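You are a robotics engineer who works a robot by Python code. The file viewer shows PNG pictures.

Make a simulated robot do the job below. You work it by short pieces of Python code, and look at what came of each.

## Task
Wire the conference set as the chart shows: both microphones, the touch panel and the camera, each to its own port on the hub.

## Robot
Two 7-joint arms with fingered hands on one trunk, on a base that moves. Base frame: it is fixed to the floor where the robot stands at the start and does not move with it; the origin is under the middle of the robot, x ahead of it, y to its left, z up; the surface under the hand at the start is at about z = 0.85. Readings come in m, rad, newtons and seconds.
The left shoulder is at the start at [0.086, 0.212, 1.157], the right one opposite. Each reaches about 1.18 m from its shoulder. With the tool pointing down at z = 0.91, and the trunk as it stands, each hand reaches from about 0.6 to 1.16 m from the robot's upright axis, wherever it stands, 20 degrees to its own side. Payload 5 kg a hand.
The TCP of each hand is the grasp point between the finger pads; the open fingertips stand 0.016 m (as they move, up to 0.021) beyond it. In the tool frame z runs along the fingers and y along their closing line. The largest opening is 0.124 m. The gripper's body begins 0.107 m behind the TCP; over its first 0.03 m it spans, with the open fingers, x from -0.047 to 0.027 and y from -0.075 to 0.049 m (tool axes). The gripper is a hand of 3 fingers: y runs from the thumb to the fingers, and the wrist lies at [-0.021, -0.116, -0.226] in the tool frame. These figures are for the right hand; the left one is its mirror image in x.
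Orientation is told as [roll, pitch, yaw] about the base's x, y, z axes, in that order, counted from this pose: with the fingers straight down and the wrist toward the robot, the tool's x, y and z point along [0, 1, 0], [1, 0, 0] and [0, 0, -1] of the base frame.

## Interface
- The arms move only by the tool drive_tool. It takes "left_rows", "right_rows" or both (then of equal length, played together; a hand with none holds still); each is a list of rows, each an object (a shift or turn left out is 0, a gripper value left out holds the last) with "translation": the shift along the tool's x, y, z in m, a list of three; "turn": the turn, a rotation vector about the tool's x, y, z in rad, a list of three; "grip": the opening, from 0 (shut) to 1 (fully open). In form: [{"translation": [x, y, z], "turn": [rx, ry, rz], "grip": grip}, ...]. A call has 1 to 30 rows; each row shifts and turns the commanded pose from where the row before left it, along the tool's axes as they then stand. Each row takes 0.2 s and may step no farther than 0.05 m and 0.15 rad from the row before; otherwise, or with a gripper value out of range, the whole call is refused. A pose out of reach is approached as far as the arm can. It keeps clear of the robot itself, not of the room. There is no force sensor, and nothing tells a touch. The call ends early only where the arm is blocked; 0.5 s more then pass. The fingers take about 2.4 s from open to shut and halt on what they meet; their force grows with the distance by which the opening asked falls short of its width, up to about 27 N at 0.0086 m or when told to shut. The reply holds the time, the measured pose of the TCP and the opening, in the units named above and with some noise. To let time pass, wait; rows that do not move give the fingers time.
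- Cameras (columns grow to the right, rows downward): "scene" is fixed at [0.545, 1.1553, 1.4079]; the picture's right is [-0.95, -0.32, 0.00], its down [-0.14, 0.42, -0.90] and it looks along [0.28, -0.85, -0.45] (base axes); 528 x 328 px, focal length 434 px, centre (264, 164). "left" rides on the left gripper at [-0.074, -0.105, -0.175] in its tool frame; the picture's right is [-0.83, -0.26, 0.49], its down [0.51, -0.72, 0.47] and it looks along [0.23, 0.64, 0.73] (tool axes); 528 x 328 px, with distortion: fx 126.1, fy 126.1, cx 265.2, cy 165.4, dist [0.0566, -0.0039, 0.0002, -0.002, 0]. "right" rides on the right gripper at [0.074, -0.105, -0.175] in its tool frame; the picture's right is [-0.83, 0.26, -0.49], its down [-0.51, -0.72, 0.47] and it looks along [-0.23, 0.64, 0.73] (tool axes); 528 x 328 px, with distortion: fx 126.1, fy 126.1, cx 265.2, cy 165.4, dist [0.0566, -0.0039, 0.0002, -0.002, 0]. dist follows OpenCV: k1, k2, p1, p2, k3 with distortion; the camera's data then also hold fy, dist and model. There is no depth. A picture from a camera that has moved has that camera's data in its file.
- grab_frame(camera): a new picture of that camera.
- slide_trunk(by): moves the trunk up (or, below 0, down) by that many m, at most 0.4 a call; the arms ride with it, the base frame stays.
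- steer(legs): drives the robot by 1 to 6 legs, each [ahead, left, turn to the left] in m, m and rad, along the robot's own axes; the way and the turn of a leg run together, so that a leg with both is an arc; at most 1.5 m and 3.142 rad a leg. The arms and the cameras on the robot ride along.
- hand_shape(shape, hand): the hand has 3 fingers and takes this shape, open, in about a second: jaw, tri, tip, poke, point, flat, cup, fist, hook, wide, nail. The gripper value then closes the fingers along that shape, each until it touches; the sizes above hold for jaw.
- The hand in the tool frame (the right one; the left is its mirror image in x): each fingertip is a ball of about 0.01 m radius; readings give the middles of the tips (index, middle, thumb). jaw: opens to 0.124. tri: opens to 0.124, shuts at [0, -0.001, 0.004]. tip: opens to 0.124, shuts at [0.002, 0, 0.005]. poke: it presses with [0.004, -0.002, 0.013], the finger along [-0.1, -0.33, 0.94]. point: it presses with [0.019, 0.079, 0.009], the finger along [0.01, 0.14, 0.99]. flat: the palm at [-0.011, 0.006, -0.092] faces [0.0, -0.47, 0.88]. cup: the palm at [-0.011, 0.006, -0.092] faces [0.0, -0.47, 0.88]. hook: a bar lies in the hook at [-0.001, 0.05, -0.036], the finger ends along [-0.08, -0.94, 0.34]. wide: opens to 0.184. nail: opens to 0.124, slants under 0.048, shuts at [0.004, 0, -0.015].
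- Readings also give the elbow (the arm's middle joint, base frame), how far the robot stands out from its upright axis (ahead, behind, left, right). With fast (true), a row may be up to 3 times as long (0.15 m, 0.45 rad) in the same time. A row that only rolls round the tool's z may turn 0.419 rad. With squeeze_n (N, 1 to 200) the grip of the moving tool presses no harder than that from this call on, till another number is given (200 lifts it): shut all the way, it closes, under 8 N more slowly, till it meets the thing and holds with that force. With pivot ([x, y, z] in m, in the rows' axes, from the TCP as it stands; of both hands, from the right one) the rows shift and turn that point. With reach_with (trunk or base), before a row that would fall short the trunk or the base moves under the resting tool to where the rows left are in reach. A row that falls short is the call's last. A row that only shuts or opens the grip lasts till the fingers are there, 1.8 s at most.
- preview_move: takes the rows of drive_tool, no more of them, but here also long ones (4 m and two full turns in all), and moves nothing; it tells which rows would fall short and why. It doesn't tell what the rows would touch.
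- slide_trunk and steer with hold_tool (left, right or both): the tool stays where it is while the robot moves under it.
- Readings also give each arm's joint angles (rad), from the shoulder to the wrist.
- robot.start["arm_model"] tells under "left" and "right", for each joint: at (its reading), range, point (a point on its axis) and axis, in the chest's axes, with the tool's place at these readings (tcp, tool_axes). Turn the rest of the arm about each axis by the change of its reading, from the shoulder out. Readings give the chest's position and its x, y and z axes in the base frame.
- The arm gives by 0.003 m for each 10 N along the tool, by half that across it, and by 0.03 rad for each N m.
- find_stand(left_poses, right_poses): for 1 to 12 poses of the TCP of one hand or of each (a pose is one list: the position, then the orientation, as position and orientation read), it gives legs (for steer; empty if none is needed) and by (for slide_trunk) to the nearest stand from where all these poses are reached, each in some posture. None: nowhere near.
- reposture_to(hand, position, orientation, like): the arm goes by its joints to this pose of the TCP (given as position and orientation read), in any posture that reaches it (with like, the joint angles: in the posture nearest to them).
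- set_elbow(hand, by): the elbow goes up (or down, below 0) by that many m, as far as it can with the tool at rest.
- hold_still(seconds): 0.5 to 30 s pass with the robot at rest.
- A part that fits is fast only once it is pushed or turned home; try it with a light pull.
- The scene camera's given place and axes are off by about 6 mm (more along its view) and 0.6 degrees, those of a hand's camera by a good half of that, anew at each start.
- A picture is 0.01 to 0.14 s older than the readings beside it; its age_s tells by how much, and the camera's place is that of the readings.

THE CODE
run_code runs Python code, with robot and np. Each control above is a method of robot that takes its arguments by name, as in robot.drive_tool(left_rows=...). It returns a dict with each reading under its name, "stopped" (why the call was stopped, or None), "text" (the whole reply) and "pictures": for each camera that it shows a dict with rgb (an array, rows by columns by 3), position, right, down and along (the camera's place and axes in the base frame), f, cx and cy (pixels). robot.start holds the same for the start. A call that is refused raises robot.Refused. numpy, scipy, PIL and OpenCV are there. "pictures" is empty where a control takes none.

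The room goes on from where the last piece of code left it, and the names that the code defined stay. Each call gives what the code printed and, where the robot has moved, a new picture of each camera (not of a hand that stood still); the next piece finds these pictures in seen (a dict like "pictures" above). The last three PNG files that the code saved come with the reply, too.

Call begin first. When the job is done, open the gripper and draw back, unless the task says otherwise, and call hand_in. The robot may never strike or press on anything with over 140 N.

Request:
begin()

```text
The code runs in /workdir/runs/start0.
t: 0.0
left_position: [0.637, 0.4068, 1.1924]
left_orientation: [0.0, -0.001, 0.0]
left_grip_width: 0.1238
left_shape: jaw
left_fingertips: [[-0.0087, 0.0708, 0.0041], [0.0158, 0.0712, 0.0052], [-0.0004, -0.0724, 0.0019]]
left_joint angles: [1.676, 1.077, -0.311, 2.016, 1.239, -1.925, 0.574]
left_elbow: [0.3115, 0.626, 1.0817]
right_position: [0.7358, -0.2905, 1.1393]
right_orientation: [0.001, 0.0, 0.001]
right_grip_width: 0.1237
right_shape: jaw
right_fingertips: [[0.0093, 0.0708, 0.0051], [-0.0168, 0.0721, 0.0051], [0.0, -0.0723, 0.0024]]
right_joint angles: [1.868, 0.935, -0.733, 1.937, -2.026, 1.765, -2.405]
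right_elbow: [0.3856, -0.5797, 1.102]
trunk travel left (down, up): [-0.35, 0.213]
robot x, y, heading: [-0.0038, -0.0017, 0.005]
stands out: [0.831, 0.284, 0.723, 0.679]
chest position: [0.0693, -0.0014, 1.1673]
chest axes: [[0.8428, 0.0, -0.5382], [0.0, 1.0, 0.0], [0.5382, 0.0, 0.8428]]
at 0 s; pictures: scene, right, left
```

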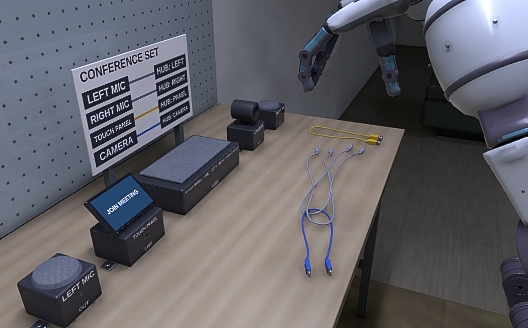

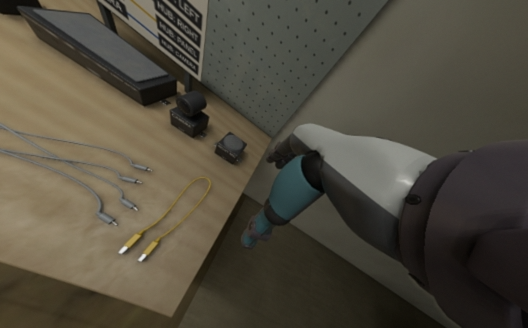

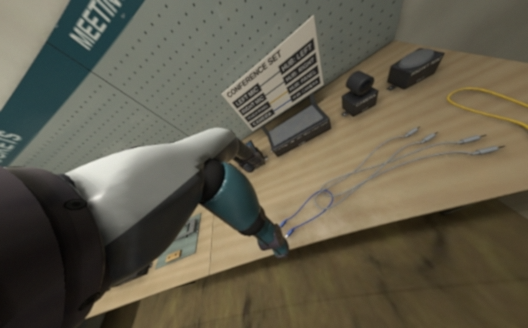

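```python
import numpy as np, cv2
from PIL import Image
print(robot.start.keys())
for k,v in robot.start['pictures'].items():
    print(k, {a:(b if a!='rgb' else b.shape) for a,b in v.items()})
def save(pic,name,s=3,crop=None):
    im=pic['rgb'] if isinstance(pic,dict) else pic
    if crop: im=im[crop[1]:crop[3],crop[0]:crop[2]]
    im=cv2.resize(np.ascontiguousarray(im),None,fx=s,fy=s,interpolation=cv2.INTER_CUBIC)
    Image.fromarray(im).save(name)
P=robot.start['pictures']
save(P['scene'],'s.png');save(P['right'],'r.png');save(P['left'],'l.png')
print(robot.start['arm_model'])
```

```text
dict_keys(['stopped', 'text', 't', 'left_position', 'left_orientation', 'left_grip_width', 'left_shape', 'left_fingertips', 'left_joint angles', 'left_elbow', 'right_position', 'right_orientation', 'right_grip_width', 'right_shape', 'right_fingertips', 'right_joint angles', 'right_elbow', 'trunk travel left (down, up)', 'robot x, y, heading', 'stands out', 'chest position', 'chest axes', 'pictures', 'arm_model'])
scene {'position': array([0.545 , 1.1553, 1.4079]), 'right': array([-0.9482, -0.3177,  0.    ]), 'down': array([-0.1416,  0.4225, -0.8952]), 'along': array([ 0.2844, -0.8488, -0.4456]), 'f': 434.0, 'cx': 264.0, 'cy': 164.0, 'age_s': 0.037, 'rgb': (328, 528, 3)}
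right {'position': array([ 0.6293, -0.2175,  1.3126]), 'right': array([ 0.2638, -0.8303,  0.4911]), 'down': array([-0.7207, -0.508 , -0.4718]), 'along': array([ 0.6411, -0.2295, -0.7322]), 'f': 126.1, 'cx': 265.2, 'cy': 165.4, 'fy': 126.1, 'dist': array([ 0.0566, -0.0039,  0.0002, -0.002 ,  0.    ]), 'model': 'radial', 'age_s': 0.027, 'rgb': (328, 528, 3)}
left {'position': array([0.534 , 0.3351, 1.3667]), 'right': array([-0.261 , -0.8302, -0.4926]), 'down': array([-0.7212,  0.5069, -0.4722]), 'along': array([ 0.6417,  0.2319, -0.731 ]), 'f': 126.1, 'cx': 265.2, 'cy': 165.4, 'fy': 126.1, 'dist': array([ 0.0566, -0.0039,  0.0002, -0.002 ,  0.    ]), 'model': 'radial', 'age_s': 0.025, 'rgb': (328, 528, 3)}
{'left': {'at': [1.67517, 1.07617, -0.31067, 2.01533, 1.23918, -1.9258, 0.57456], 'range': [[-1.15192, 2.96706], [-0.40143, 2.56563], [-2.56563, 2.56563], [0.03491, 2.51327], [-2.86234, 2.86234], [-2.00713, 2.00713], [-3.00197, 3.00197]], 'point': [[0.02, 0.1279, 0.0], [0.02, 0.2117, 0.0], [0.0877, 0.338, 0.0071], [0.2519, 0.6276, 0.0587], [0.2626, 0.5819, 0.1967], [0.2473, 0.4289, 0.4546], [0.2988, 0.4289, 0.4354]], 'axis': [[0.0, -1.0, 0.0], [-0.1042, 0.0, 0.9946], [-0.4721, -0.8802, -0.0495], [0.8653, -0.4519, -0.2168], [0.0509, 0.5095, -0.859], [-0.1898, -0.8395, -0.5092], [-0.9371, 0.0, 0.3492]], 'slides': [False, False, False, False, False, False, False], 'tcp': [0.4663, 0.4075, 0.3269], 'tool_axes': [[0.0, 1.0, -0.0001], [0.8428, 0.0001, 0.5382], [0.5382, -0.0001, -0.8428]]}, 'right': {'at': [1.8682, 0.93497, -0.73321, 1.93784, -2.02545, 1.76435, -2.40489], 'range': [[-1.15192, 2.96706], [-0.40143, 2.56563], [-2.56563, 2.56563], [0.03491, 2.51327], [-2.86234, 2.86234], [-2.00713, 2.00713], [-3.00197, 3.00197]], 'point': [[0.02, -0.128, 0.0], [0.02, -0.2117, 0.0],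 [0.1015, -0.3272, 0.025], [0.3023, -0.5824, 0.1144], [0.3355, -0.511, 0.2371], [0.3576, -0.3129, 0.4617], [0.4092, -0.3129, 0.4425]], 'axis': [[0.0, -1.0, 0.0], [0.293, 0.0, -0.9561], [0.5678, -0.8046, 0.174], [-0.7677, -0.4412, 0.4647], [0.0736, 0.6597, 0.7479], [-0.2347, 0.7404, -0.6299], [0.937, -0.0001, -0.3493]], 'slides': [False, False, False, False, False, False, False], 'tcp': [0.5766, -0.2916, 0.334], 'tool_axes': [[-0.0001, 1.0, -0.0005], [0.8428, 0.0004, 0.5382], [0.5382, -0.0003, -0.8428]]}}
at 0 s; pictures: s.png, r.png, l.png
```

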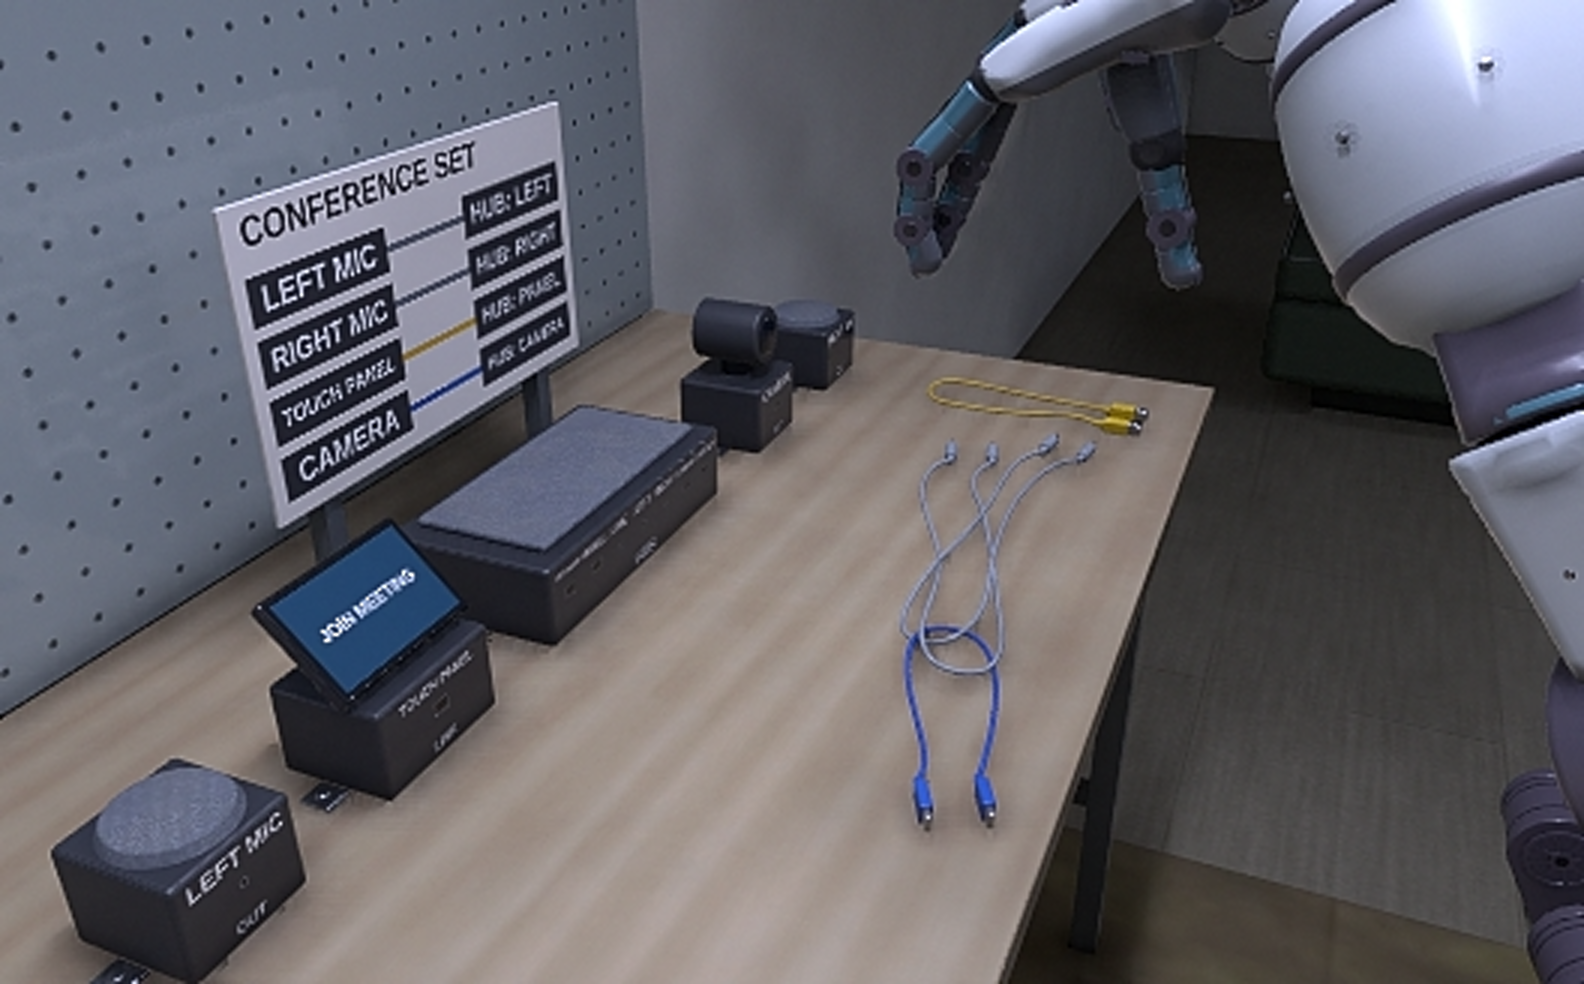

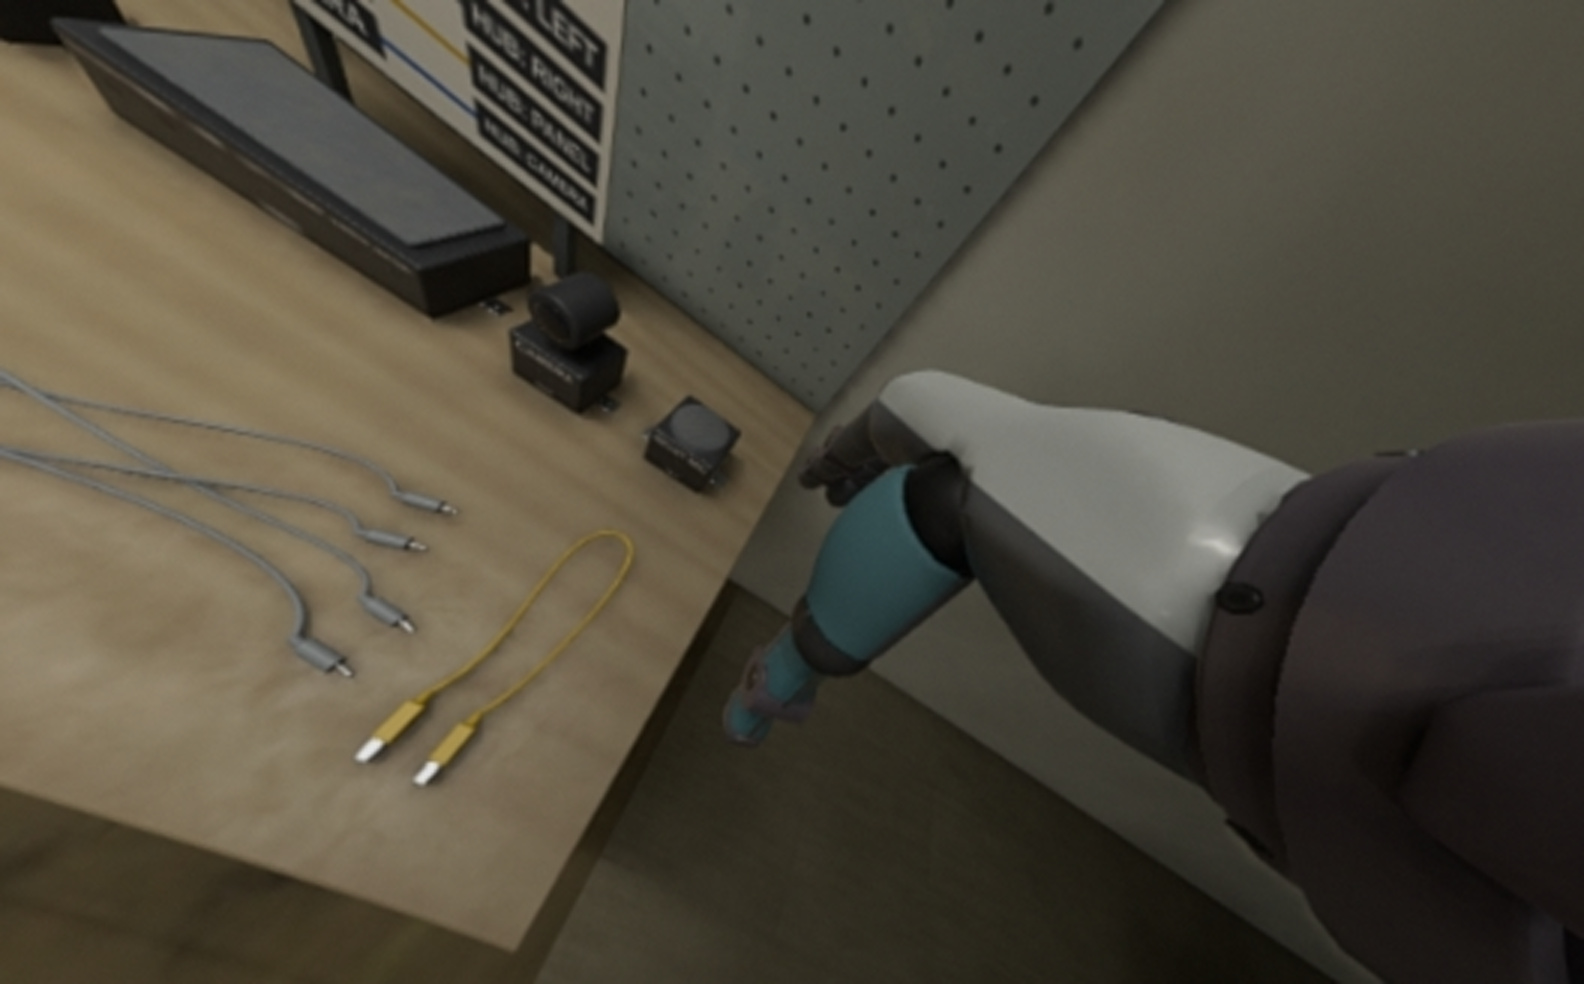

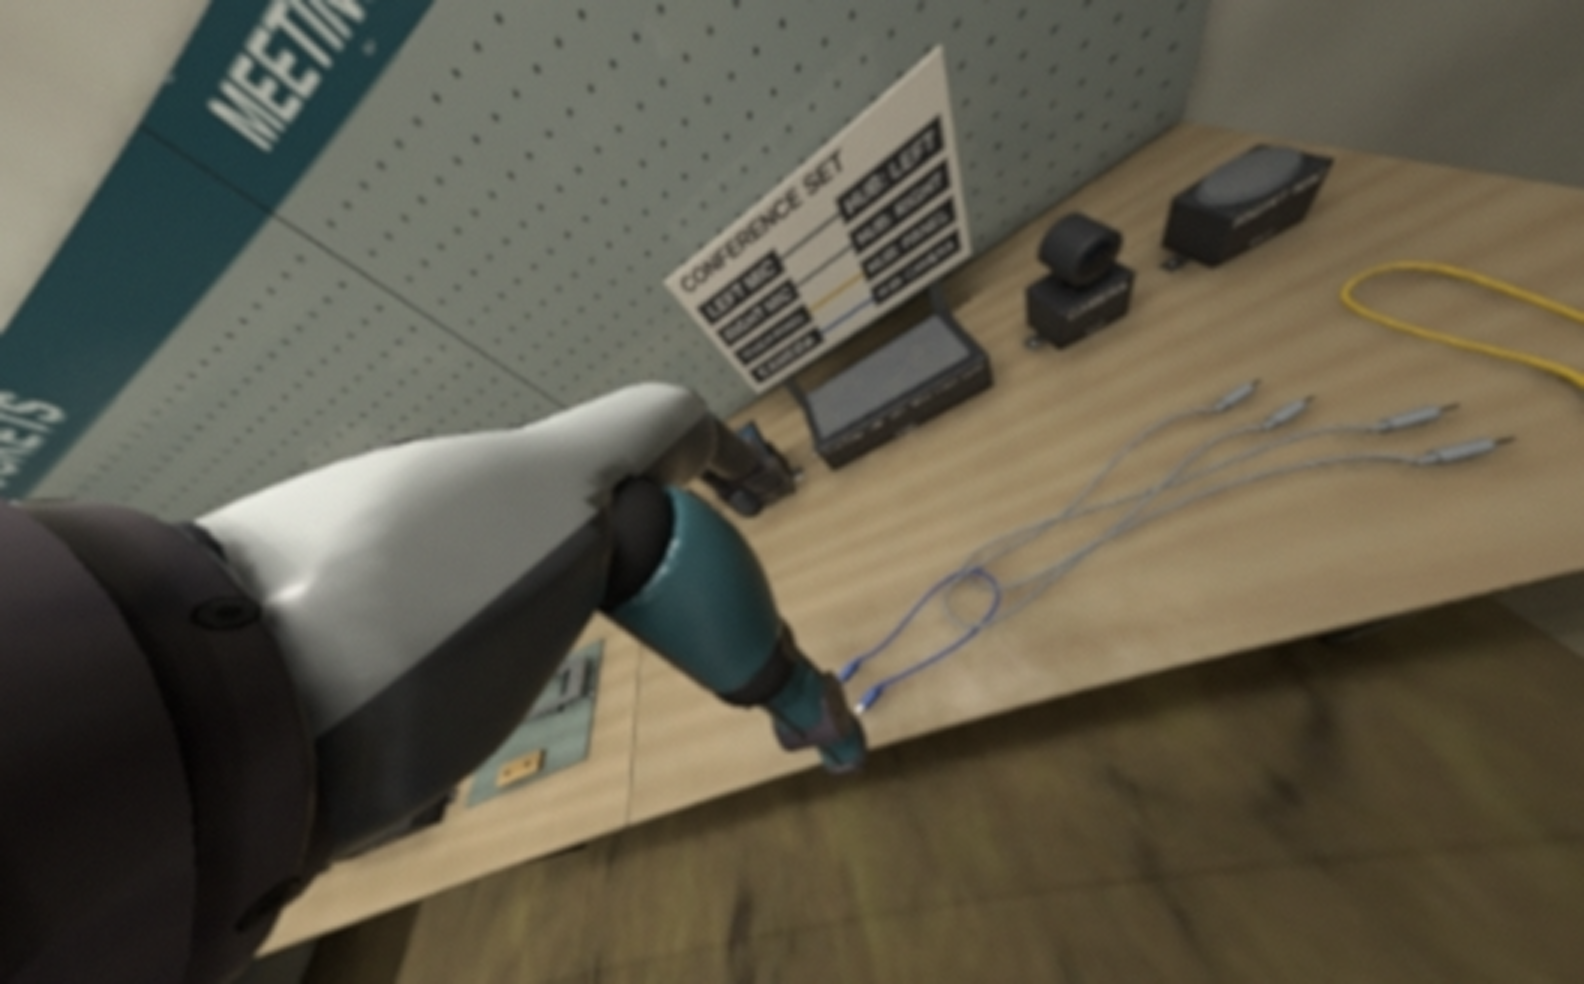

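```python
from scipy.spatial.transform import Rotation as Rot
def camR(p): return np.stack([p['right'],p['down'],p['along']],1)
def K(p): return np.array([[p['f'],0,p['cx']],[0,p.get('fy',p['f']),p['cy']],[0,0,1.]])
def D(p): return np.array(p.get('dist',np.zeros(5)),float)
def ray(p,u,v):
    x=cv2.undistortPointsIter(np.array([[[u,v]]],float),K(p),D(p),None,None,(3,100,1e-10))[0,0]
    d=camR(p)@np.array([x[0],x[1],1.]); return d/np.linalg.norm(d)
def onz(p,u,v,z=0.85):
    d=ray(p,u,v); t=(z-p['position'][2])/d[2]; return p['position']+t*d
def onx(p,u,v,x):
    d=ray(p,u,v); t=(x-p['position'][0])/d[0]; return p['position']+t*d
def proj(p,X):
    X=np.atleast_2d(X).astype(float); c=(X-p['position'])@camR(p)
    x=c[:,0]/c[:,2]; y=c[:,1]/c[:,2]; k1,k2,p1,p2,k3=D(p); r2=x*x+y*y
    f=1+k1*r2+k2*r2**2+k3*r2**3
    xd=x*f+2*p1*x*y+p2*(r2+2*x*x); yd=y*f+p1*(r2+2*y*y)+2*p2*x*y
    return np.stack([p['f']*xd+p['cx'],p.get('fy',p['f'])*yd+p['cy']],1)
def tri(obs):
    A=np.zeros((3,3));b=np.zeros(3)
    for p,u,v in obs:
        d=ray(p,u,v);M=np.eye(3)-np.outer(d,d);A+=M;b+=M@p['position']
    X=np.linalg.solve(A,b)
    return X,[np.round(proj(p,X)[0]-[u,v],1) for p,u,v in obs]
np.set_printoptions(precision=4,suppress=True,linewidth=160)
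S=P['scene'];R_=P['right'];L_=P['left']
for n,(u,v) in dict(lmic_fl=(195,980),lmic_fr=(305,880),tp_fl=(390,798),tp_fr=(495,700),hub_fl=(553,645),hub_fr=(718,493),cam_fl=(760,452),cam_fr=(792,420),rmic_fl=(825,389),rmic_fr=(853,365),tabc=(1215,388),tabb=(655,310),tabf=(1000,984),blue1=(925,805),blue2=(987,803),y1=(1125,413),y2=(1122,428),g1=(951,452),g2=(992,455),g3=(1048,445),g4=(1085,455)).items():
    print(n,onz(S,u/3,v/3))
print(tri([(S,1215/3,388/3),(R_,513/3,950/3)]))
print(tri([(S,718/3,493/3),(R_,432/3,317/3),(L_,993/3,385/3)]))
print(tri([(S,553/3,645/3),(L_,835/3,468/3)]))
```

```text
lmic_fl [1.0207 0.7662 0.85  ]
lmic_fr [1.0124 0.6822 0.85  ]
tp_fl [1.0076 0.6013 0.85  ]
tp_fr [0.9981 0.4835 0.85  ]
hub_fl [0.9925 0.4049 0.85  ]
hub_fr [0.9678 0.1172 0.85  ]
cam_fl [0.9614 0.0158 0.85  ]
cam_fr [ 0.9566 -0.0731  0.85  ]
rmic_fl [ 0.9493 -0.17    0.85  ]
rmic_fr [ 0.9402 -0.2538  0.85  ]
tabc [ 0.5266 -0.3148  0.85  ]
tabb [ 1.2483 -0.367   0.85  ]
tabf [0.6015 0.6287 0.85  ]
blue1 [0.6746 0.497  0.85  ]
blue2 [0.6368 0.4823 0.85  ]
y1 [ 0.617  -0.2073  0.85  ]
y2 [ 0.6159 -0.1646  0.85  ]
g1 [ 0.7758 -0.0464  0.85  ]
g2 [ 0.7346 -0.0525  0.85  ]
g3 [ 0.6841 -0.0954  0.85  ]
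g4 [ 0.6446 -0.0826  0.85  ]
(array([ 0.5307, -0.2808,  0.862 ]), [array([-1.2,  0.1]), array([-1.4,  3.1])])
(array([0.9637, 0.1318, 0.8601]), [array([-0.6, -0.8]), array([-0.5,  1.1]), array([-0.3, -0.1])])
(array([0.991 , 0.4089, 0.8539]), [array([-0.4, -0.4]), array([0.1, 0.2])])
at 0 s; pictures: none, as the robot has not moved
```

```python
import time
R0=np.array([[0,1,0],[1,0,0],[0,0,-1.]]).T
def ori2R(o): return Rot.from_euler('xyz',o).as_matrix()@R0
def R2ori(R): return Rot.from_matrix(R@R0.T).as_euler('xyz')
def Rd(r,p,y): return ori2R(np.radians([r,p,y]))
ST={'last':robot.start}
def upd(r):
    if 'left_position' in r: ST['last']=r
    if r.get('stopped'): print('STOPPED:',r['stopped'])
    return r
def pose(h):
    r=ST['last']; return np.array(r[h+'_position']),ori2R(r[h+'_orientation'])
def mkrows(p0,Ra,p1,Rb,step=0.04,astep=0.12,n=None,grip=None):
    rv=Rot.from_matrix(Ra.T@Rb).as_rotvec()
    if n is None: n=max(1,int(np.ceil(np.linalg.norm(p1-p0)/step)),int(np.ceil(np.linalg.norm(rv)/astep)))
    rows=[];R=Ra.copy();dR=Rot.from_rotvec(rv/n).as_matrix()
    for i in range(n):
        row={'translation':(R.T@(p1-p0)/n).tolist(),'turn':(rv/n).tolist()}
        if grip is not None: row['grip']=float(grip)
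        rows.append(row);R=R@dR
    return rows
def prev(h,wps):
    p0,Ra=pose(h);rows=[]
    for p1,Rb in wps:
        p1=np.array(p1,float);rows+=mkrows(p0,Ra,p1,Rb,step=0.15,astep=0.4);p0,Ra=p1,Rb
    r=robot.preview_move(**{h+'_rows':rows}); print(r['text']); return r
def go(h,p1=None,Rb=None,step=0.04,astep=0.12,grip=None,quiet=False,**kw):
    p0,Ra=pose(h)
    p1=p0 if p1 is None else np.array(p1,float); Rb=Ra if Rb is None else Rb
    rows=mkrows(p0,Ra,p1,Rb,step,astep,grip=grip)
    for i in range(0,len(rows),30):
        r=upd(robot.drive_tool(**{h+'_rows':rows[i:i+30]},**kw))
        if r.get('stopped'): break
    if not quiet: rep(h)
    return r
def rep(h):
    r=ST['last'];print(h,np.array(r[h+'_position']),np.degrees(r[h+'_orientation']).round(1),'w',r[h+'_grip_width'],'elb',np.array(r[h+'_elbow']),'q',r[h+'_joint angles'])
prev('right',[([0.85,0.0,1.08],Rd(0,-30,0)),([0.88,0.15,1.0],Rd(0,-45,0))])
r=robot.grab_frame(camera='right');print(r.keys(),r['text'])
```

```text
every row is in reach
right fingertips at the last pose, as now bent (base frame): [[0.933, 0.158, 1.047], [0.934, 0.133, 1.047], [0.83, 0.149, 0.947]]
dict_keys(['stopped', 'text', 'taken', 'pictures']) taken
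at 0 s; pictures: scene
```

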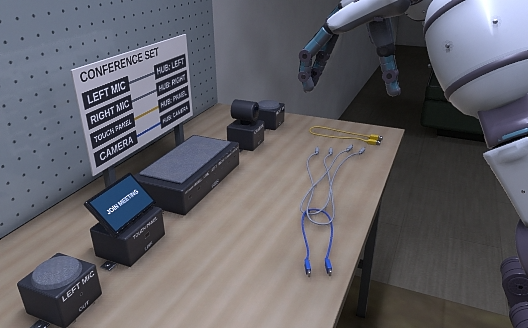

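```python
go('right',[0.85,0.0,1.10],Rd(0,-30,0))
r=go('right',[0.90,0.15,1.02],Rd(0,-45,0))
def grab(c,n=1):
    ps=[robot.grab_frame(camera=c)['pictures'][c] for i in range(n)]
    p=dict(ps[-1]); 
    if n>1:
        p['rgb']=np.clip(np.mean([q['rgb'].astype(np.float32) for q in ps],0)+0.5,0,255).astype(np.uint8)
        p['rgbf']=np.mean([q['rgb'].astype(np.float32) for q in ps],0)
        for k in ['position','right','down','along']: p[k]=np.mean([q[k] for q in ps],0)
    p['all']=[(q['position'],q['along']) for q in ps]
    return p
t=time.time();p=grab('right',6);print(time.time()-t,p['all'])
V={'a':p}
save(p,'r.png')
```

```text
right [ 0.8471 -0.001   1.1006] [ -0.2 -30.   -0.2] w 0.1236 elb [ 0.5111 -0.4066  1.0603] q [1.871, 0.485, -1.077, 1.923, -2.801, 1.557, -2.04]
right [0.904  0.1516 1.0218] [ -0.1 -44.9   0.4] w 0.1236 elb [ 0.5536 -0.2682  1.2584] q [2.384, 0.187, -1.995, 1.665, -2.859, 1.34, -1.206]
2.597548723220825 [(array([0.7065, 0.2249, 1.0704]), array([ 0.9715, -0.2279, -0.0649])), (array([0.7065, 0.2249, 1.0704]), array([ 0.9715, -0.2279, -0.0649])), (array([0.7065, 0.2249, 1.0704]), array([ 0.9715, -0.2279, -0.0649])), (array([0.7065, 0.2249, 1.0704]), array([ 0.9715, -0.2279, -0.0649])), (array([0.7065, 0.2249, 1.0704]), array([ 0.9715, -0.2279, -0.0649])), (array([0.7065, 0.2249, 1.0704]), array([ 0.9715, -0.2279, -0.0649]))]
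at 4 s; pictures: scene, right, r.png
```

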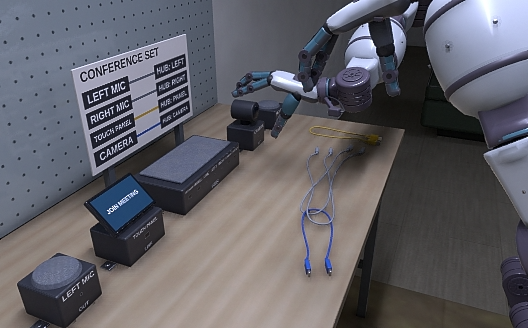

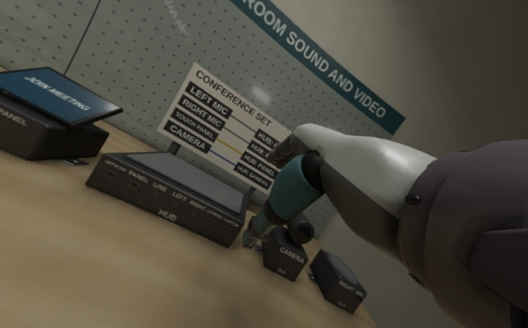

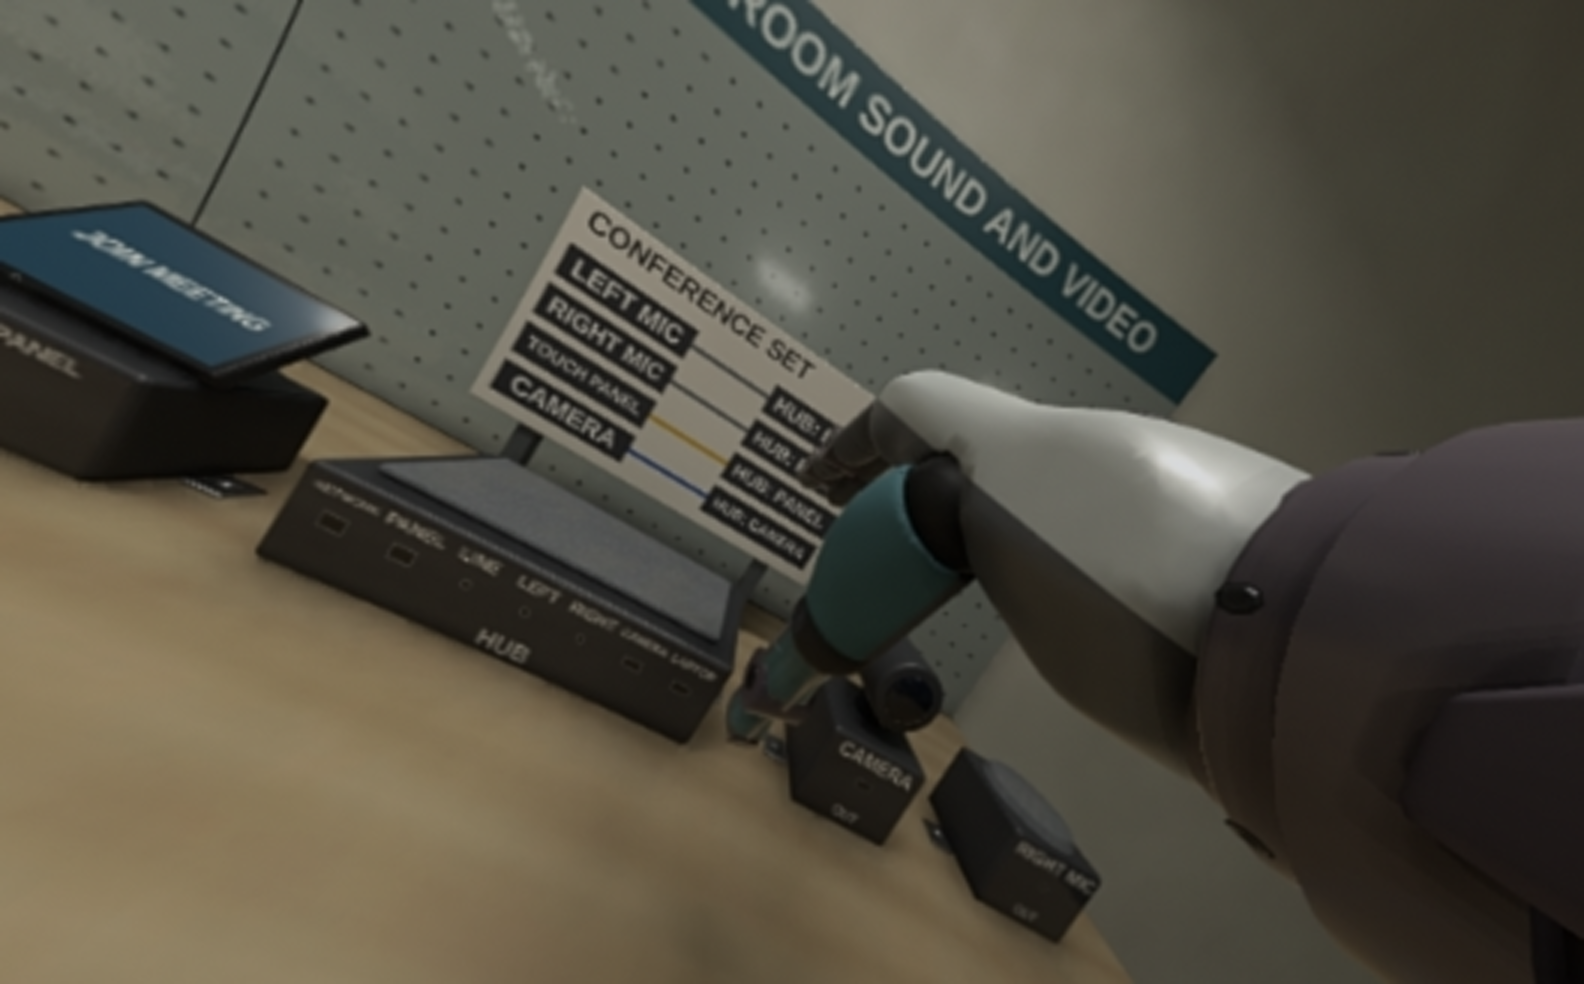

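```python
for i in range(6):
    r=upd(robot.hold_still(seconds=0.5)); q=robot.grab_frame(camera='right')['pictures']['right']
    p0,Ra=pose('right')
    print(r['t'],p0,np.degrees(r['right_orientation']).round(2),q['position'],q['along'],Ra.T@(q['position']-p0),r['robot x, y, heading'],r['chest position'])
print(repr(q['position']),q['position'][0],r['right_position'],r['right_joint angles'])
print(r['text'])
a=robot.grab_frame(camera='right')['pictures']['right']['rgb'].astype(float);b=robot.grab_frame(camera='right')['pictures']['right']['rgb'].astype(float)
print(np.std(a-b))
```

```text
4.2 [0.9047 0.1539 1.0213] [ -0.23 -44.86   0.4 ] [0.7055 0.2266 1.071 ] [ 0.9716 -0.2266 -0.0682] [ 0.0734 -0.1058 -0.1757] [-0.0038, -0.0016, 0.005] [0.0702, 0.001, 1.1683]
4.7 [0.9044 0.1515 1.0209] [ -0.11 -44.86   0.4 ] [0.7057 0.2251 1.0704] [ 0.972  -0.2254 -0.0672] [ 0.0746 -0.1056 -0.175 ] [-0.0038, -0.0017, 0.005] [0.0695, 0.0009, 1.1678]
5.2 [0.9044 0.1513 1.0209] [ -0.11 -44.86   0.4 ] [0.7057 0.225  1.0704] [ 0.972  -0.2255 -0.0672] [ 0.0747 -0.1056 -0.175 ] [-0.0038, -0.0017, 0.005] [0.0694, 0.0008, 1.1679]
5.7 [0.9044 0.1513 1.021 ] [ -0.11 -44.86   0.4 ] [0.7057 0.225  1.0704] [ 0.972  -0.2255 -0.0672] [ 0.0747 -0.1056 -0.175 ] [-0.0038, -0.0017, 0.005] [0.0694, 0.0007, 1.1679]
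6.2 [0.9044 0.1513 1.021 ] [ -0.11 -44.86   0.4 ] [0.7056 0.225  1.0704] [ 0.972  -0.2255 -0.0671] [ 0.0747 -0.1057 -0.175 ] [-0.0038, -0.0017, 0.005] [0.0694, 0.0007, 1.1679]
6.7 [0.9044 0.1513 1.021 ] [ -0.11 -44.86   0.4 ] [0.7056 0.225  1.0704] [ 0.972  -0.2255 -0.0671] [ 0.0747 -0.1057 -0.175 ] [-0.0038, -0.0017, 0.005] [0.0694, 0.0007, 1.1679]
array([0.7056, 0.225 , 1.0704]) 0.7056 [0.9044, 0.1513, 1.021] [2.384, 0.188, -1.991, 1.667, -2.857, 1.339, -1.208]
t: 6.7
left_position: [0.6382, 0.4077, 1.1936]
left_orientation: [0.0, -0.001, 0.0]
left_grip_width: 0.1238
left_shape: jaw
left_fingertips: [[-0.0087, 0.0708, 0.0041], [0.0158, 0.0712, 0.0052], [-0.0004, -0.0724, 0.0019]]
left_joint angles: [1.674, 1.079, -0.312, 2.016, 1.239, -1.923, 0.576]
left_elbow: [0.3115, 0.6266, 1.0806]
right_position: [0.9044, 0.1513, 1.021]
right_orientation: [-0.002, -0.783, 0.007]
right_grip_width: 0.1236
right_shape: jaw
right_fingertips: [[0.0093, 0.0708, 0.0051], [-0.0168, 0.0721, 0.0051], [0.0, -0.0723, 0.0024]]
right_joint angles: [2.384, 0.188, -1.991, 1.667, -2.857, 1.339, -1.208]
right_elbow: [0.5513, -0.2671, 1.2586]
trunk travel left (down, up): [-0.35, 0.213]
robot x, y, heading: [-0.0038, -0.0017, 0.005]
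stands out: [0.971, 0.284, 0.724, 0.349]
chest position: [0.0694, 0.0007, 1.1679]
chest axes: [[0.8431, 0.0, -0.5377], [0.0, 1.0, 0.0], [0.5377, 0.0, 0.8431]]
2.9082529570014204
at 7 s; pictures: scene
```

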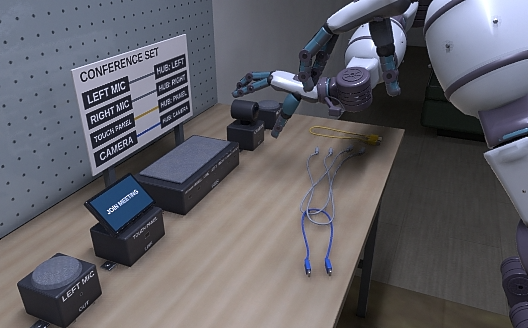

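```python
import pickle
def settle(s=1.0): return upd(robot.hold_still(seconds=s))
def snap(c,n=6):
    p=grab(c,n); del p['all']
    r=ST['last']
    for h in ('left','right'):
        p[h+'_p'],p[h+'_R']=pose(h); p[h+'_tips']=np.array(r[h+'_fingertips']); p[h+'_q']=r[h+'_joint angles']
    p['cam']=c
    return p
CR=[snap('right')]
wps=[([0.98,0.10,1.10],Rd(0,-60,0)),([0.95,0.10,1.12],Rd(25,-45,0)),([0.95,0.0,1.12],Rd(-25,-40,0)),([0.92,-0.05,1.10],Rd(0,-15,-25)),([0.92,0.05,1.08],Rd(0,-10,30)),([0.90,0.10,1.05],Rd(0,0,70))]
prev('right',wps)
```

```text
right hand would fall short: row 2, 3, 4, 12, 13 (row 2: joint 3, 5 at its end (1 is at the shoulder); short by 0.003 m and 0.07 rad; another posture of the arm reaches the last pose; with reach_with the robot looks for a place from which the rows are in reach)
right fingertips at the last pose, as now bent (base frame): [[0.913, 0.169, 1.044], [0.937, 0.161, 1.043], [0.872, 0.031, 1.046]]
at 7 s; pictures: scene
```

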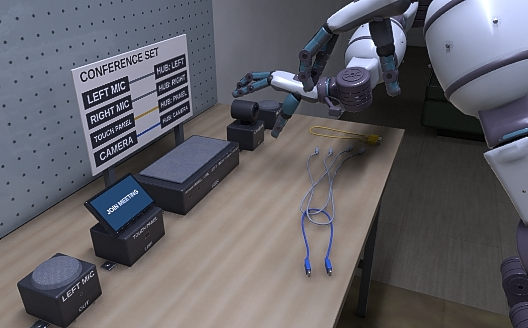

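```python
from scipy.optimize import least_squares
AM=robot.start['arm_model']
def chest():
    r=ST['last']; return np.array(r['chest position']),np.array(r['chest axes']).T
def rotm(a,t):
    Kx=np.array([[0,-a[2],a[1]],[a[2],0,-a[0]],[-a[1],a[0],0]]);return np.eye(3)+np.sin(t)*Kx+(1-np.cos(t))*Kx@Kx
AMa={h:dict(ax=[np.array(a)/np.linalg.norm(a) for a in AM[h]['axis']],pt=np.array(AM[h]['point']),at=np.array(AM[h]['at']),rg=np.array(AM[h]['range']),tcp=np.array(AM[h]['tcp']),R=np.array(AM[h]['tool_axes']).T) for h in AM}
def fk(h,q,ch=None):
    m=AMa[h];cp,cR=ch or chest();R=cR.copy();t=cp.copy();pts=[]
    for i in range(7):
        pts.append(R@m['pt'][i]+t)
        Ri=rotm(m['ax'][i],q[i]-m['at'][i]); t=t+R@(m['pt'][i]-Ri@m['pt'][i]); R=R@Ri
    return R@m['tcp']+t,R@m['R'],np.array(pts)
print(fk('right',ST['last']['right_joint angles'])[0],pose('right')[0])
def ik(h,p,R,q0,ch=None,w=0.002,qref=None):
    m=AMa[h];ch=ch or chest();qref=np.array(q0) if qref is None else qref
    def f(q):
        a,b,_=fk(h,q,ch);return np.r_[a-p,0.3*Rot.from_matrix(b@R.T).as_rotvec(),w*(q-qref)]
    s=least_squares(f,np.clip(q0,m['rg'][:,0]+0.03,m['rg'][:,1]-0.03),bounds=(m['rg'][:,0]+0.02,m['rg'][:,1]-0.02),max_nfev=60)
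    return s.x,np.linalg.norm(s.fun[:6])
rng=np.random.default_rng(0)
def iks(h,p,R,n=14,ch=None,show=True):
    m=AMa[h];out=[];mid=m['rg'].mean(1)
    for i in range(n):
        q0=rng.uniform(m['rg'][:,0],m['rg'][:,1]);q,e=ik(h,np.array(p,float),R,q0,ch)
        if e<0.002:
            pts=fk(h,q,ch)[2];mg=np.min(np.minimum(q-m['rg'][:,0],m['rg'][:,1]-q));out.append((mg,q,pts))
    out.sort(key=lambda x:-x[0])
    if show:
        for mg,q,pts in out[:4]: print('  mg %.2f'%mg,q.round(2),'elb',pts[3].round(2),'wr',pts[5].round(2))
    return out
for p,R in [([0.93,-0.1,0.89],Rd(0,0,85)),([0.93,0.2,0.89],Rd(0,0,85)),([0.72,-0.07,0.87],Rd(0,0,-10)),([0.62,-0.2,0.87],Rd(0,0,-90)),([0.93,-0.1,0.89],Rd(0,0,-95)),([0.9,-0.1,1.0],Rd(0,-50,0))]:
    print(p,np.degrees(R2ori(R)).round());iks('right',p,R)
```

```text
[0.9034 0.1533 1.0217] [0.9044 0.1513 1.021 ]
[0.93, -0.1, 0.89] [ 0.  0. 85.]
  mg 0.83 [ 2.14  0.45 -1.69  0.92 -0.91  1.17  1.98] elb [ 0.53 -0.39  1.15] wr [ 0.94 -0.22  1.12]
  mg 0.38 [ 1.72  0.26 -0.57  0.92  1.26 -1.63 -1.08] elb [ 0.53 -0.31  1.  ] wr [ 0.94 -0.22  1.12]
  mg 0.14 [ 1.65  0.    0.01  0.92 -2.47  1.87  1.9 ] elb [ 0.53 -0.21  0.96] wr [ 0.94 -0.22  1.12]
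  mg 0.03 [ 2.33 -0.37  2.15  0.92 -1.43 -1.54 -2.01] elb [ 0.54 -0.07  1.22] wr [ 0.94 -0.22  1.12]
[0.93, 0.2, 0.89] [ 0.  0. 85.]
  mg 0.34 [ 2.09 -0.06 -1.56  0.55 -1.08  1.14  2.15] elb [ 0.56 -0.14  1.13] wr [0.94 0.08 1.12]
  mg 0.20 [ 1.85 -0.21 -0.52  0.55  1.   -1.44 -1.01] elb [ 0.54 -0.1   1.05] wr [0.94 0.08 1.12]
  mg 0.10 [ 1.81 -0.3  -0.17  0.55  0.65 -1.51 -1.08] elb [ 0.53 -0.07  1.04] wr [0.94 0.08 1.12]
  mg 0.08 [ 2.31 -0.17 -2.48  0.55 -0.01  1.    1.89] elb [ 0.55 -0.11  1.21] wr [0.94 0.08 1.12]
[0.72, -0.07, 0.87] [  0.   0. -10.]
  mg 0.46 [ 2.09  0.7  -1.65  2.05  0.84 -1.48  1.59] elb [ 0.47 -0.49  1.13] wr [ 0.6  -0.07  1.1 ]
  mg 0.46 [ 2.4   0.64 -2.02  2.05 -2.2   1.27 -1.38] elb [ 0.48 -0.47  1.24] wr [ 0.6  -0.07  1.1 ]
  mg 0.42 [ 1.91  0.7  -1.44  2.05  0.76 -1.59  1.48] elb [ 0.47 -0.49  1.07] wr [ 0.6  -0.07  1.1 ]
  mg 0.33 [ 1.76  0.67 -1.26  2.05  0.69 -1.67  1.39] elb [ 0.46 -0.48  1.02] wr [ 0.6  -0.07  1.1 ]
[0.62, -0.2, 0.87] [  0.   0. -90.]
  mg 0.08 [ 2.75  0.43 -2.47  2.07  1.69 -1.45  2.92] elb [ 0.47 -0.39  1.39] wr [ 0.6  -0.08  1.1 ]
  mg 0.08 [ 2.35  0.69 -1.96  2.07  1.46 -1.9   2.92] elb [ 0.47 -0.49  1.23] wr [ 0.6  -0.08  1.1 ]
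  mg 0.08 [ 2.35  0.68 -1.96  2.07  1.46 -1.9   2.92] elb [ 0.47 -0.49  1.23] wr [ 0.6  -0.08  1.1 ]
  mg 0.02 [ 2.25  0.71 -1.84  2.07 -1.74  1.99 -0.23] elb [ 0.47 -0.5   1.19] wr [ 0.6  -0.08  1.1 ]
[0.93, -0.1, 0.89] [  0.   0. -95.]
  mg 0.07 [ 2.43 -0.02 -2.49  0.87 -1.19  1.58 -0.83] elb [ 0.55 -0.18  1.27] wr [0.92 0.02 1.12]
  mg 0.02 [ 2.09  0.15 -1.57  0.87  1.07 -1.99  2.29] elb [ 0.56 -0.25  1.13] wr [0.92 0.02 1.12]
  mg 0.02 [ 1.66 -0.38  0.2   0.87  2.06  1.98 -1.66] elb [ 0.5  -0.04  0.98] wr [0.92 0.02 1.12]
  mg 0.02 [ 2.09  0.15 -1.57  0.87  1.07 -1.99  2.29] elb [ 0.56 -0.25  1.13] wr [0.92 0.02 1.12]
[0.9, -0.1, 1.0] [  0. -50.   0.]
  mg 0.58 [ 1.65  0.71 -1.18  1.93 -0.18 -1.14  1.35] elb [ 0.43 -0.5   0.99] wr [ 0.65 -0.12  1.06]
  mg 0.58 [ 1.2   0.38 -0.54  1.93 -0.23 -1.02  0.75] elb [ 0.38 -0.37  0.81] wr [ 0.65 -0.12  1.06]
  mg 0.51 [ 1.08  0.11 -0.28  1.93 -0.22 -0.95  0.38] elb [ 0.35 -0.25  0.76] wr [ 0.65 -0.12  1.06]
  mg 0.40 [ 1.06  0.   -0.2   1.93 -0.21 -0.92  0.23] elb [ 0.34 -0.2   0.75] wr [ 0.65 -0.12  1.06]
at 7 s; pictures: none, as the robot has not moved
```

```python
go('right',[0.78,-0.22,1.18],Rd(0,-35,0))
q,e=ik('right',np.array([0.80,-0.22,1.18]),Rd(0,-35,0),np.array([1.9,0.7,-1.3,2.0,0.3,-1.3,1.3]));print(q,e)
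r=upd(robot.reposture_to(hand='right',position=[0.80,-0.22,1.18],orientation=list(np.radians([0,-35,0])),like=q.tolist()));rep('right')
wps=[([0.98,0.10,1.10],Rd(0,-60,0)),([0.95,0.10,1.12],Rd(25,-45,0)),([0.95,0.0,1.12],Rd(-25,-40,0)),([0.92,-0.05,1.10],Rd(0,-15,-25)),([0.92,0.05,1.08],Rd(0,-10,30)),([0.90,0.10,1.05],Rd(0,0,70))]
prev('right',wps)
```

```text
right [ 0.7745 -0.2252  1.1758] [  0.5 -35.4  -0.1] w 0.1236 elb [ 0.3127 -0.6206  1.2713] q [2.646, 1.094, -1.829, 2.197, -2.485, 1.108, -1.756]
[ 2.063   1.0212 -1.1443  2.1281  0.6221 -1.2779  1.1034] 1.083020651936295e-05
right [ 0.7995 -0.221   1.1809] [  0.1 -35.    0.1] w 0.1241 elb [ 0.3578 -0.6068  1.1713] q [2.143, 1.037, -1.243, 2.129, 0.63, -1.253, 1.145]
every row is in reach
right fingertips at the last pose, as now bent (base frame): [[0.917, 0.17, 1.045], [0.941, 0.163, 1.044], [0.877, 0.033, 1.047]]
at 17 s; pictures: scene, right
```

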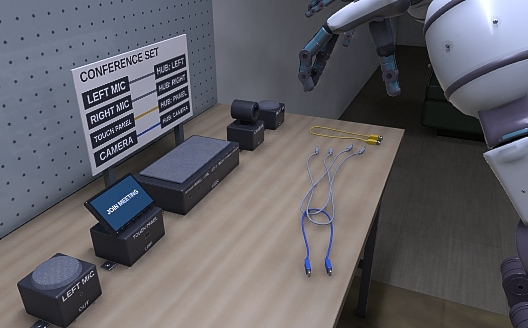

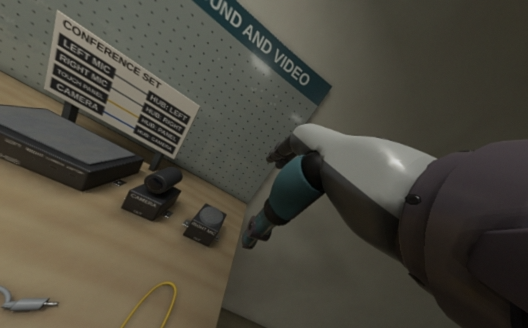

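```python
print(tri([(S,215/3,207/3),(CR[0],585/3,187/3),(L_,665/3,281/3)]))
print(tri([(S,557/3,102/3),(L_,941/3,46/3)]))
settle();CR.append(snap('right'))
for p,R in wps:
    go('right',p,R);settle(1.5);CR.append(snap('right'))
def mosaic(ims,name,cols=3,s=1):
    ims=[cv2.resize(i['rgb'] if isinstance(i,dict) else i,None,fx=s,fy=s,interpolation=cv2.INTER_CUBIC) for i in ims]
    H=max(i.shape[0] for i in ims);W=max(i.shape[1] for i in ims)
    ims=[np.pad(i,((0,H-i.shape[0]+2),(0,W-i.shape[1]+2),(0,0))) for i in ims]
    while len(ims)%cols: ims.append(np.zeros_like(ims[0]))
    Image.fromarray(np.vstack([np.hstack(ims[i:i+cols]) for i in range(0,len(ims),cols)])).save(name)
mosaic(CR[2:],'m.png')
```

```text
(array([1.1784, 0.4665, 1.1929]), [array([-0.2,  0.1]), array([ 0.5, -0.1]), array([0.1, 0.3])])
(array([1.1454, 0.0483, 1.1935]), [array([0. , 0.1]), array([-0. , -0.2])])
right [0.9797 0.0988 1.0996] [ -0.1 -59.7   0.1] w 0.1241 elb [ 0.5433 -0.3233  1.0862] q [1.974, 0.314, -1.447, 1.559, -0.257, -1.227, 1.538]
right [0.9515 0.1013 1.1181] [ 24.3 -45.3   0.2] w 0.1241 elb [ 0.5244 -0.3968  1.097 ] q [1.986, 0.469, -1.326, 1.658, 0.154, -0.86, 1.546]
right [0.9493 0.0001 1.1186] [-24.7 -40.   -0.2] w 0.1241 elb [ 0.5501 -0.3352  1.1902] q [2.204, 0.328, -1.55, 1.573, 0.23, -1.6, 1.204]
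right [ 0.922  -0.0482  1.1024] [  0.3 -14.8 -25. ] w 0.1241 elb [ 0.5375 -0.3627  1.1618] q [2.124, 0.389, -1.267, 1.513, 0.618, -1.737, 1.326]
right [0.92   0.0513 1.0792] [-0.2 -9.9 29.7] w 0.1241 elb [ 0.5382 -0.3747  1.1343] q [2.065, 0.41, -1.173, 1.433, 1.079, -1.187, 0.471]
right [0.8989 0.0975 1.0515] [ 0.  -0.3 70.1] w 0.1241 elb [ 0.559  -0.2908  1.137 ] q [2.063, 0.234, -1.117, 1.086, 1.557, -1.321, -0.424]
at 39 s; pictures: scene, right, m.png
```

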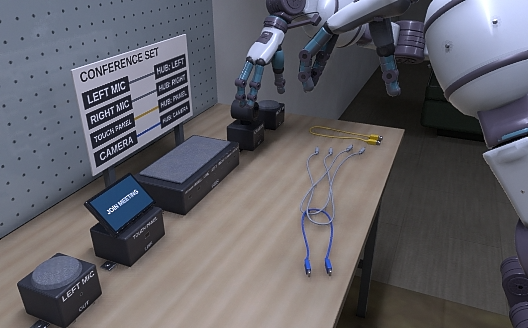

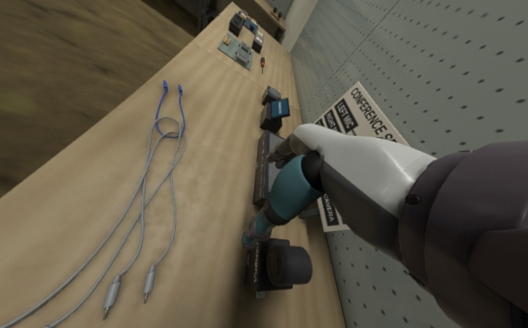

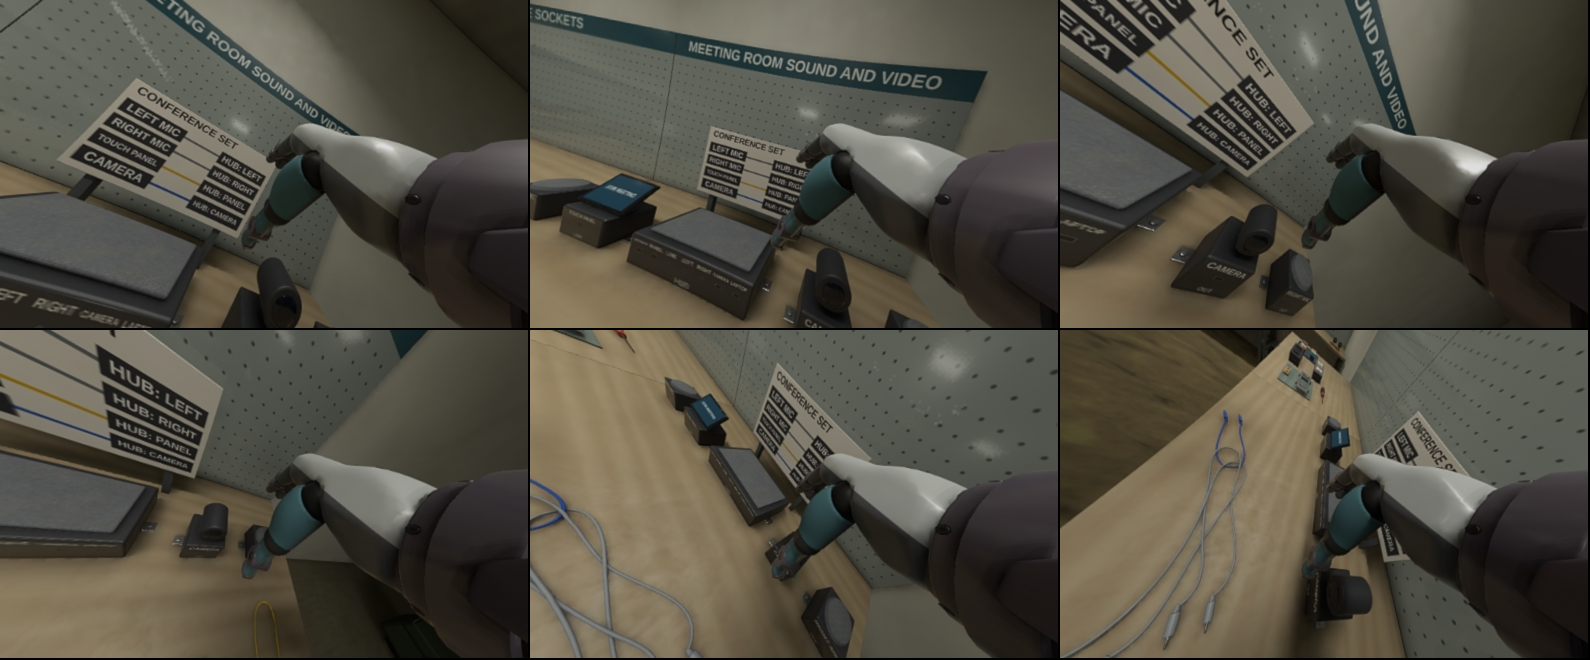

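```python
from scipy import ndimage as ndi
TH=np.radians(-4.5)
def TF(th): return np.array([[np.cos(th),-np.sin(th),0],[np.sin(th),np.cos(th),0],[0,0,1]])
T=TF(TH)   # table frame (a,b,z) -> base
def rays(p,uv):
    x=cv2.undistortPointsIter(np.asarray(uv,float).reshape(-1,1,2),K(p),D(p),None,None,(3,50,1e-9))[:,0]
    d=np.c_[x,np.ones(len(x))]@camR(p).T; return d/np.linalg.norm(d,axis=1)[:,None]
def gray(p): return (p['rgbf'] if 'rgbf' in p else p['rgb'].astype(np.float32)).mean(2)
def dots(p,sig=1.2,thr=0.02):
    g=np.log(gray(p)+5); 
    d=ndi.gaussian_filter(g,sig*2.5)-ndi.gaussian_filter(g,sig)
    mx=(d==ndi.maximum_filter(d,5))&(d>thr)
    out=[]
    for v,u in zip(*np.nonzero(mx)):
        if u<6 or v<6 or u>521 or v>321: continue
        ring=np.r_[g[v-4,u-4:u+5],g[v+4,u-4:u+5],g[v-4:v+5,u-4],g[v-4:v+5,u+4]]
        if ring.std()>0.06 or np.exp(ring.mean())<45: continue
        w=np.clip(d[v-3:v+4,u-3:u+4]-0.3*d[v,u],0,None);yy,xx=np.mgrid[-3:4,-3:4]
        out.append((u+(w*xx).sum()/w.sum(),v+(w*yy).sum()/w.sum(),d[v,u]))
    return np.array(out)
SC=grab('scene',8)
import matplotlib; matplotlib.use('Agg'); import matplotlib.pyplot as plt
plt.figure(figsize=(14,7))
for i,p in enumerate(CR+[SC]):
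    dd=dots(p);p['dots']=dd;d=rays(p,dd[:,:2])@T;o=p['position']@T
    t=(1.262-o[0])/d[:,0];X=o+t[:,None]*d;ok=(t>0)&(t<2)&(X[:,2]>0.87)
    plt.plot(X[ok,1],X[ok,2],'.',ms=3,label=str(i));print(i,len(dd),ok.sum())
plt.xlim(1.0,-0.35);plt.ylim(0.85,1.6);plt.gca().set_aspect(1);plt.legend();plt.tight_layout();plt.savefig('m.png',dpi=100)
```

```text
Traceback (most recent call last):
  File "code10", line 23, in <module>
    import matplotlib; matplotlib.use('Agg'); import matplotlib.pyplot as plt
    ^^^^^^^^^^^^^^^^^
ModuleNotFoundError: No module named 'matplotlib'
at 39 s; pictures: none, as the robot has not moved
```

```python
img=np.full((760,1400,3),255,np.uint8);cols=[(255,0,0),(0,160,0),(0,0,255),(200,150,0),(200,0,200),(0,180,180),(120,60,0),(120,120,120),(0,0,0)]
for i,p in enumerate(CR+[SC]):
    dd=dots(p);p['dots']=dd;d=rays(p,dd[:,:2])@T;o=p['position']@T
    t=(1.262-o[0])/d[:,0];X=o+t[:,None]*d;ok=(t>0)&(t<2)&(X[:,2]>0.87)
    for x in X[ok]: cv2.circle(img,(int((1.05-x[1])*1000),int((1.61-x[2])*1000)),2,cols[i],-1)
    print(i,len(dd),ok.sum())
Image.fromarray(img).save('m.png')
```

```text
0 169 166
1 210 207
2 165 162
3 441 422
4 99 95
5 122 103
6 184 129
7 245 123
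8 218 106
at 39 s; pictures: m.png
```

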